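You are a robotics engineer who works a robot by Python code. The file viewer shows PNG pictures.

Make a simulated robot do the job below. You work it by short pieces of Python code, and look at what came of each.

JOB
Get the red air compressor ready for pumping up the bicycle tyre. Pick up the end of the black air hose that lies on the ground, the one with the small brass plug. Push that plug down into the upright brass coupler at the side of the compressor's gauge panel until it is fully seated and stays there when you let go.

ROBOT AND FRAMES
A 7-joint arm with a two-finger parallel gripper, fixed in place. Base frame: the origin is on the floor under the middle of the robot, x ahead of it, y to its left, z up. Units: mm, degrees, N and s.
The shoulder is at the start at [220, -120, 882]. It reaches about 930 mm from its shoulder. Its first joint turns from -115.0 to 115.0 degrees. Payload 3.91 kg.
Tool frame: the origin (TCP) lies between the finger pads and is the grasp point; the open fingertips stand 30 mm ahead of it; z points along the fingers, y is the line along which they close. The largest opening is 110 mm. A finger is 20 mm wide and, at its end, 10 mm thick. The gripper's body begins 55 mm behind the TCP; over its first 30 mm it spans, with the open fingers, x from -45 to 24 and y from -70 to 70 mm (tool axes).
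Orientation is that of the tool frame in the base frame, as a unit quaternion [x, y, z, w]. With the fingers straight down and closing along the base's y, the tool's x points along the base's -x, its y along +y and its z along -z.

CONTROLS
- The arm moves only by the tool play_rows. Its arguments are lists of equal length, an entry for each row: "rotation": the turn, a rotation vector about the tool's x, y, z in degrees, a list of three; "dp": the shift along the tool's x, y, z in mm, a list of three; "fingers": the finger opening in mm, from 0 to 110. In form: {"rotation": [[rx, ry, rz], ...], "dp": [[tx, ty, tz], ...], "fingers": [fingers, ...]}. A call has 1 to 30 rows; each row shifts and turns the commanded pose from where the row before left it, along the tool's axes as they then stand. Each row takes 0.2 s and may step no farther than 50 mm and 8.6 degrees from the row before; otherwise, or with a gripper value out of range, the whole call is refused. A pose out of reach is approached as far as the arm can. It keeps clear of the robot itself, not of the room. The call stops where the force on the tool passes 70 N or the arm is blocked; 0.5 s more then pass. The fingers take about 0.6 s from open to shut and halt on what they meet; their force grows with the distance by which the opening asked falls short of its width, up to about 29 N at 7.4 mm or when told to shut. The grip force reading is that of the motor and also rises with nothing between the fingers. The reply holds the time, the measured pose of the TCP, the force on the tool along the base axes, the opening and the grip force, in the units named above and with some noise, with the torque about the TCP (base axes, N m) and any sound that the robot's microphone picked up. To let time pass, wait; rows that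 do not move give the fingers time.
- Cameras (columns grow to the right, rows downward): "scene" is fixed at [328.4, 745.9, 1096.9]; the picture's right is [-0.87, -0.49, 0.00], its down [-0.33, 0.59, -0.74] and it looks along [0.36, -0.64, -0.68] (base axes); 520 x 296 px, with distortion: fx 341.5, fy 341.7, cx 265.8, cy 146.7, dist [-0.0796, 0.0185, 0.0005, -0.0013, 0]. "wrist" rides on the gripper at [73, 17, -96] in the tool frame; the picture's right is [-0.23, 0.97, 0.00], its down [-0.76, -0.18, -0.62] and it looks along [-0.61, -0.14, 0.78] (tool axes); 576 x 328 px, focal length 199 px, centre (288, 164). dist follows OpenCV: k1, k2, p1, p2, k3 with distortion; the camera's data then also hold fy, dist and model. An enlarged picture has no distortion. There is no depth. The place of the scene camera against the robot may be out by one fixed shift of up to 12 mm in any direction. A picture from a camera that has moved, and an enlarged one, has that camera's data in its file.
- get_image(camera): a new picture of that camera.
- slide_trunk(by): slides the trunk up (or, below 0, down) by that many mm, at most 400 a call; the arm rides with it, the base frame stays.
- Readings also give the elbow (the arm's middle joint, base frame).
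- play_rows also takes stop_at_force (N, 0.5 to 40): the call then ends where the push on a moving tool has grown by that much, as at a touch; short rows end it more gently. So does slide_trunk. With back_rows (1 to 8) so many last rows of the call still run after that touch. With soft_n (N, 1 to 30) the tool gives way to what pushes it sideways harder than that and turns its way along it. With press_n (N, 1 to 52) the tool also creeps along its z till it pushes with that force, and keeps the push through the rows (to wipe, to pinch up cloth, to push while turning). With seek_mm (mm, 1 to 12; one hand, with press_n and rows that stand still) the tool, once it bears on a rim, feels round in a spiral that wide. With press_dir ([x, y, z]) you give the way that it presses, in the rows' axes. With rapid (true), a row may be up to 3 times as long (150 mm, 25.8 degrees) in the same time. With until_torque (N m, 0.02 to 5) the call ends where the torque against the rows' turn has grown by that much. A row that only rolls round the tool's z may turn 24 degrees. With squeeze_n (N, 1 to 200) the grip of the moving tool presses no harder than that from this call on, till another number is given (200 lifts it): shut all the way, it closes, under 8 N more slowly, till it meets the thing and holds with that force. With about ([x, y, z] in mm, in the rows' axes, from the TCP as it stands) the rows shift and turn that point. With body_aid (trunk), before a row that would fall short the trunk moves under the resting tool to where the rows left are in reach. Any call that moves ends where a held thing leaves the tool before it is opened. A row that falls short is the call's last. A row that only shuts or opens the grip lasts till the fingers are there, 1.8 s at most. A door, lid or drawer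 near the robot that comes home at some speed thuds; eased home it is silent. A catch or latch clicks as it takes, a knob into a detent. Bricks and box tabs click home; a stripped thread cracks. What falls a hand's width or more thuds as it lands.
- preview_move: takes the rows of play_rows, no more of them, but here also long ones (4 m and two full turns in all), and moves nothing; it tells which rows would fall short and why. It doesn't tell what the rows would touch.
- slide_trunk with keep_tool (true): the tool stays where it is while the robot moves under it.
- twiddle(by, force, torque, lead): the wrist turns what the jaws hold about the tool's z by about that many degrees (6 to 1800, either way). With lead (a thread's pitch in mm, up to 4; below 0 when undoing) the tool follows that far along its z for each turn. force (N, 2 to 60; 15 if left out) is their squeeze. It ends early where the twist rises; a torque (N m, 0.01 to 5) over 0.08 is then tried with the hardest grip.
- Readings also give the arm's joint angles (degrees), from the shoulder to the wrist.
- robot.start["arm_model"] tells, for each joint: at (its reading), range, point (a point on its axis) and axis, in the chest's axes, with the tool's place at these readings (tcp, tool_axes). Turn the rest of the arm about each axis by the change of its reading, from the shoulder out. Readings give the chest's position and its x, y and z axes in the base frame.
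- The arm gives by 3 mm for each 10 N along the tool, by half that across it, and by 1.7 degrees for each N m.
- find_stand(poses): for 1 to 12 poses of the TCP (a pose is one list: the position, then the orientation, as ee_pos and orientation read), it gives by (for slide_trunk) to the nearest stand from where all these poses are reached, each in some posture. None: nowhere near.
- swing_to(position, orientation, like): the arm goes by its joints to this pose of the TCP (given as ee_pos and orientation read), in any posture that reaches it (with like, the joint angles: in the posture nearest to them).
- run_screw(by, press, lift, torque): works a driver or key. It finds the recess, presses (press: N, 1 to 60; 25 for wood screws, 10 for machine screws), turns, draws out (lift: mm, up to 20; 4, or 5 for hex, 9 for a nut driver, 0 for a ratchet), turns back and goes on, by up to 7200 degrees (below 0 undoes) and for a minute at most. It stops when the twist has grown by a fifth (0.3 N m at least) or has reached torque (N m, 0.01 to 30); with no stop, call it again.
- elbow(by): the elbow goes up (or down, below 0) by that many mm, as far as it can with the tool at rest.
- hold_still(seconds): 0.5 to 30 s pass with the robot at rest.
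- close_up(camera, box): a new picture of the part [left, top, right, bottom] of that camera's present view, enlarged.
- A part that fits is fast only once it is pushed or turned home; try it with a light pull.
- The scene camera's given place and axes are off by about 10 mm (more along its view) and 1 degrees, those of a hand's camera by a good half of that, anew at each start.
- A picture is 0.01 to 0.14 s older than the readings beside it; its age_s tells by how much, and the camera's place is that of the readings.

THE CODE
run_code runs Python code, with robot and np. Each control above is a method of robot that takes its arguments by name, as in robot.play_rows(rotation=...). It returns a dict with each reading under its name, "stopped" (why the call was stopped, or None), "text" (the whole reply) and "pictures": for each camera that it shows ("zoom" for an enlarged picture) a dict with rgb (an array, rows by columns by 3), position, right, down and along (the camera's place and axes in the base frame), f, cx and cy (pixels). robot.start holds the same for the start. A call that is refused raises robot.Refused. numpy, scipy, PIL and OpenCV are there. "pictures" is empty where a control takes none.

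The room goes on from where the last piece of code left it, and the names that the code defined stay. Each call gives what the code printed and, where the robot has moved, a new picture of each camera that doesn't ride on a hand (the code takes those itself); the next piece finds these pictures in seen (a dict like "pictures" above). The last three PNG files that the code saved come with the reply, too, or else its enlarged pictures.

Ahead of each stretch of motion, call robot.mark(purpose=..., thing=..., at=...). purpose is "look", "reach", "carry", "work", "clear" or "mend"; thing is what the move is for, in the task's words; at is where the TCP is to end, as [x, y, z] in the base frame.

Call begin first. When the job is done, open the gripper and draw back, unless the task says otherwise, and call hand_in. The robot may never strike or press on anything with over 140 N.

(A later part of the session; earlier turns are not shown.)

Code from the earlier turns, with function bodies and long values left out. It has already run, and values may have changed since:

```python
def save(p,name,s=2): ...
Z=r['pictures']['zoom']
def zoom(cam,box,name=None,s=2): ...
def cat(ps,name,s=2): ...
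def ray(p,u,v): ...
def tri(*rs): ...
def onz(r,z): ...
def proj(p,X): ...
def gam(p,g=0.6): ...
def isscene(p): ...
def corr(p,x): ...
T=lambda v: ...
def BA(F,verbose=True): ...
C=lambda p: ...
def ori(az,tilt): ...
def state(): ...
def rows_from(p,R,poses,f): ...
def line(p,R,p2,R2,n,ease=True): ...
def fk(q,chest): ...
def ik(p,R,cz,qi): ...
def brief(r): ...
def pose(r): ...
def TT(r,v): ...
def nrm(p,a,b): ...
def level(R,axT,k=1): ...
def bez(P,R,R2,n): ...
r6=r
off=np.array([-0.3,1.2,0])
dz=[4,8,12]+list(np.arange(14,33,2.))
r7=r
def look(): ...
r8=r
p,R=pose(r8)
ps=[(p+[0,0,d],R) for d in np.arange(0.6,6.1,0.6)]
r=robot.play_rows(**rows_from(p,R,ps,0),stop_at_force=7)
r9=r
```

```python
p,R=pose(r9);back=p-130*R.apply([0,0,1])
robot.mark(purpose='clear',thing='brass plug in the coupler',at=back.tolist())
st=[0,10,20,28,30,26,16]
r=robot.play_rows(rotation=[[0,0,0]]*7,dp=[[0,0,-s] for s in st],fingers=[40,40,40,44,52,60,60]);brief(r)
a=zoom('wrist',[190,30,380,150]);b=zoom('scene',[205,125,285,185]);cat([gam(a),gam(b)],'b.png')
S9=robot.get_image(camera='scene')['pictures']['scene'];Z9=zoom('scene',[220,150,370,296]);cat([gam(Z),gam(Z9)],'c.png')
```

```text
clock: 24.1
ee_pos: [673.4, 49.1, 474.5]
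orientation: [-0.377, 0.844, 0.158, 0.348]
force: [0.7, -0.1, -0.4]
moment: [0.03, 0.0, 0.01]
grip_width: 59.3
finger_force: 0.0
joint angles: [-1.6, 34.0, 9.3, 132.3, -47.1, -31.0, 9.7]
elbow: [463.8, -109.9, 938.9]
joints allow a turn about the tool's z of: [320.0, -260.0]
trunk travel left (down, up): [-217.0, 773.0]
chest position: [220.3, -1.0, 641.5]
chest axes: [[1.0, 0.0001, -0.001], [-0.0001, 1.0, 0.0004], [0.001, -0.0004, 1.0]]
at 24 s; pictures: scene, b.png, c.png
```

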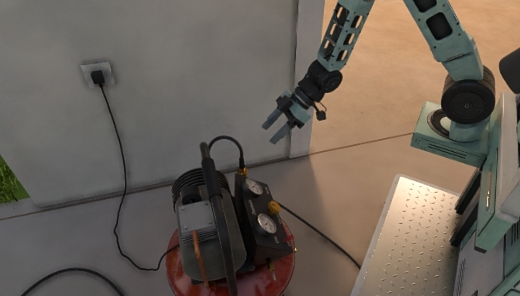

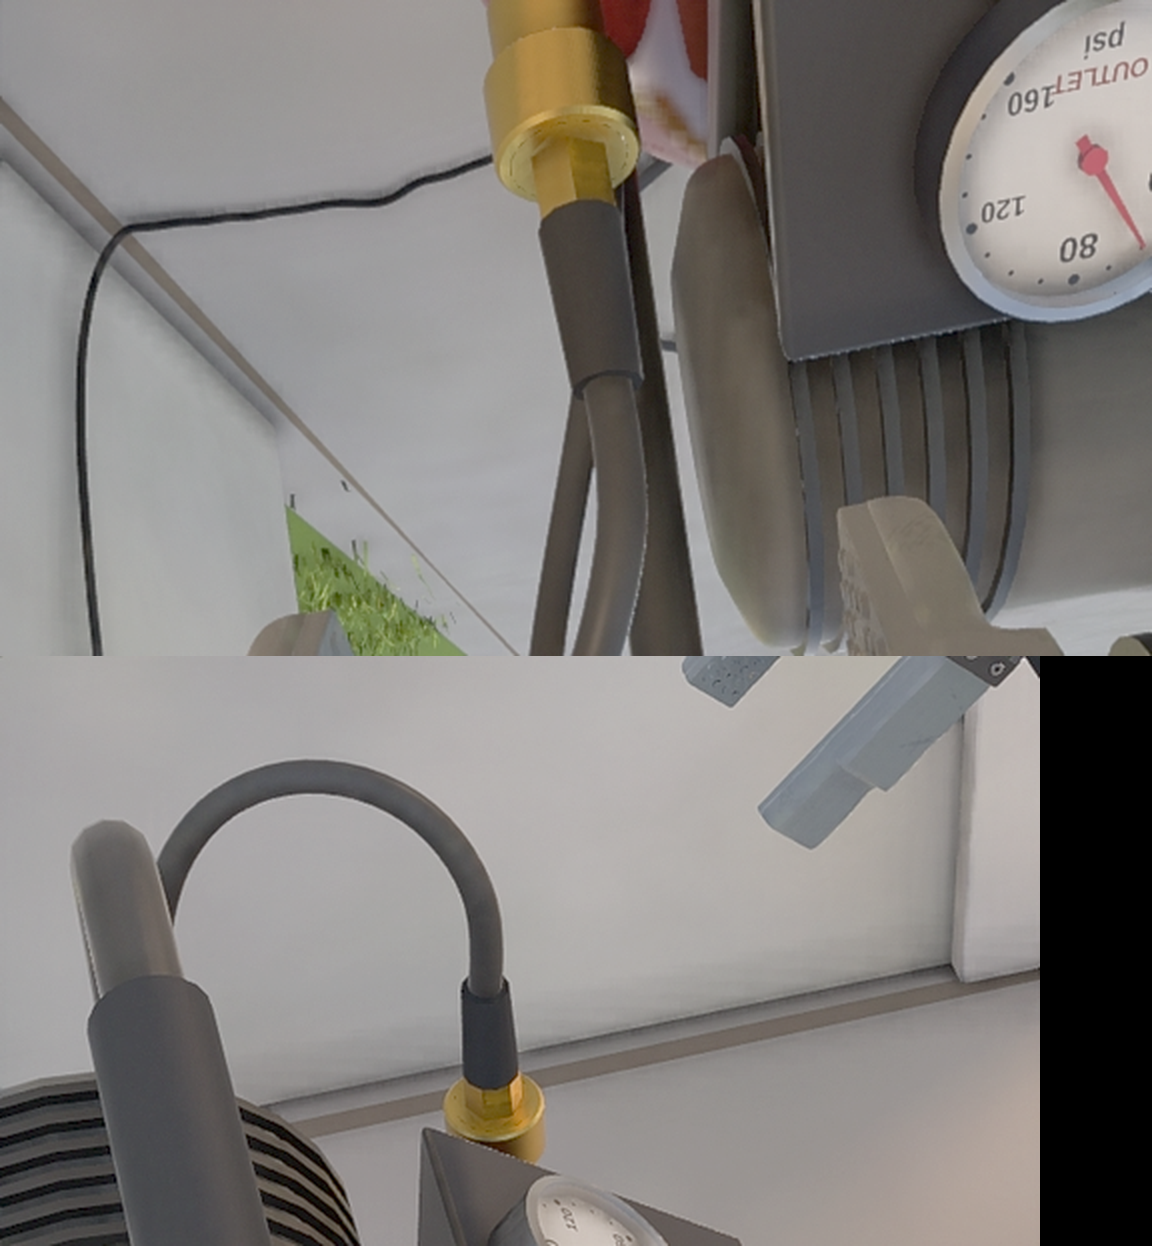

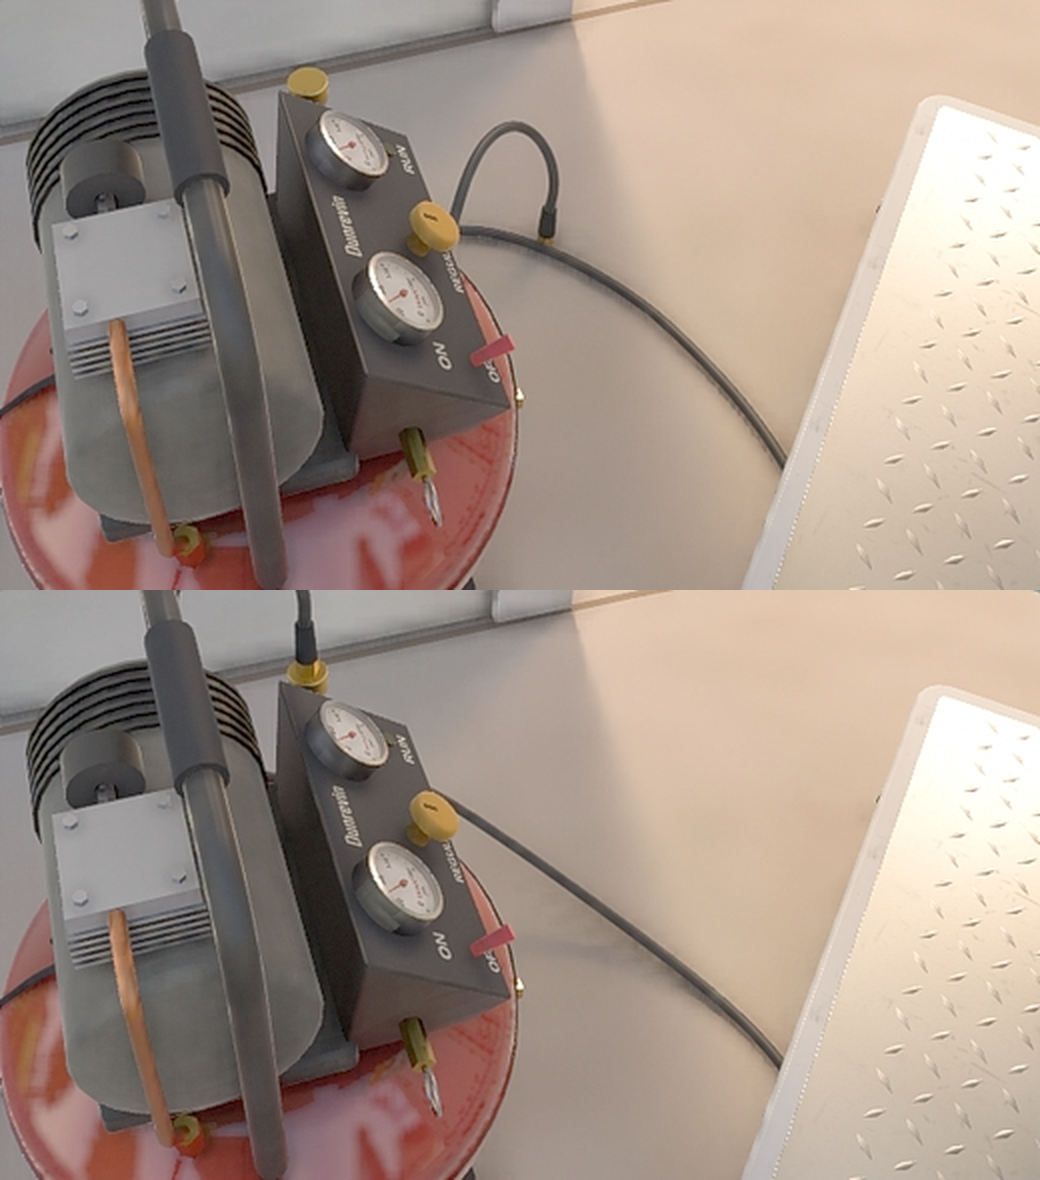

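Request:
hand_in()

```text
Handed in.
```

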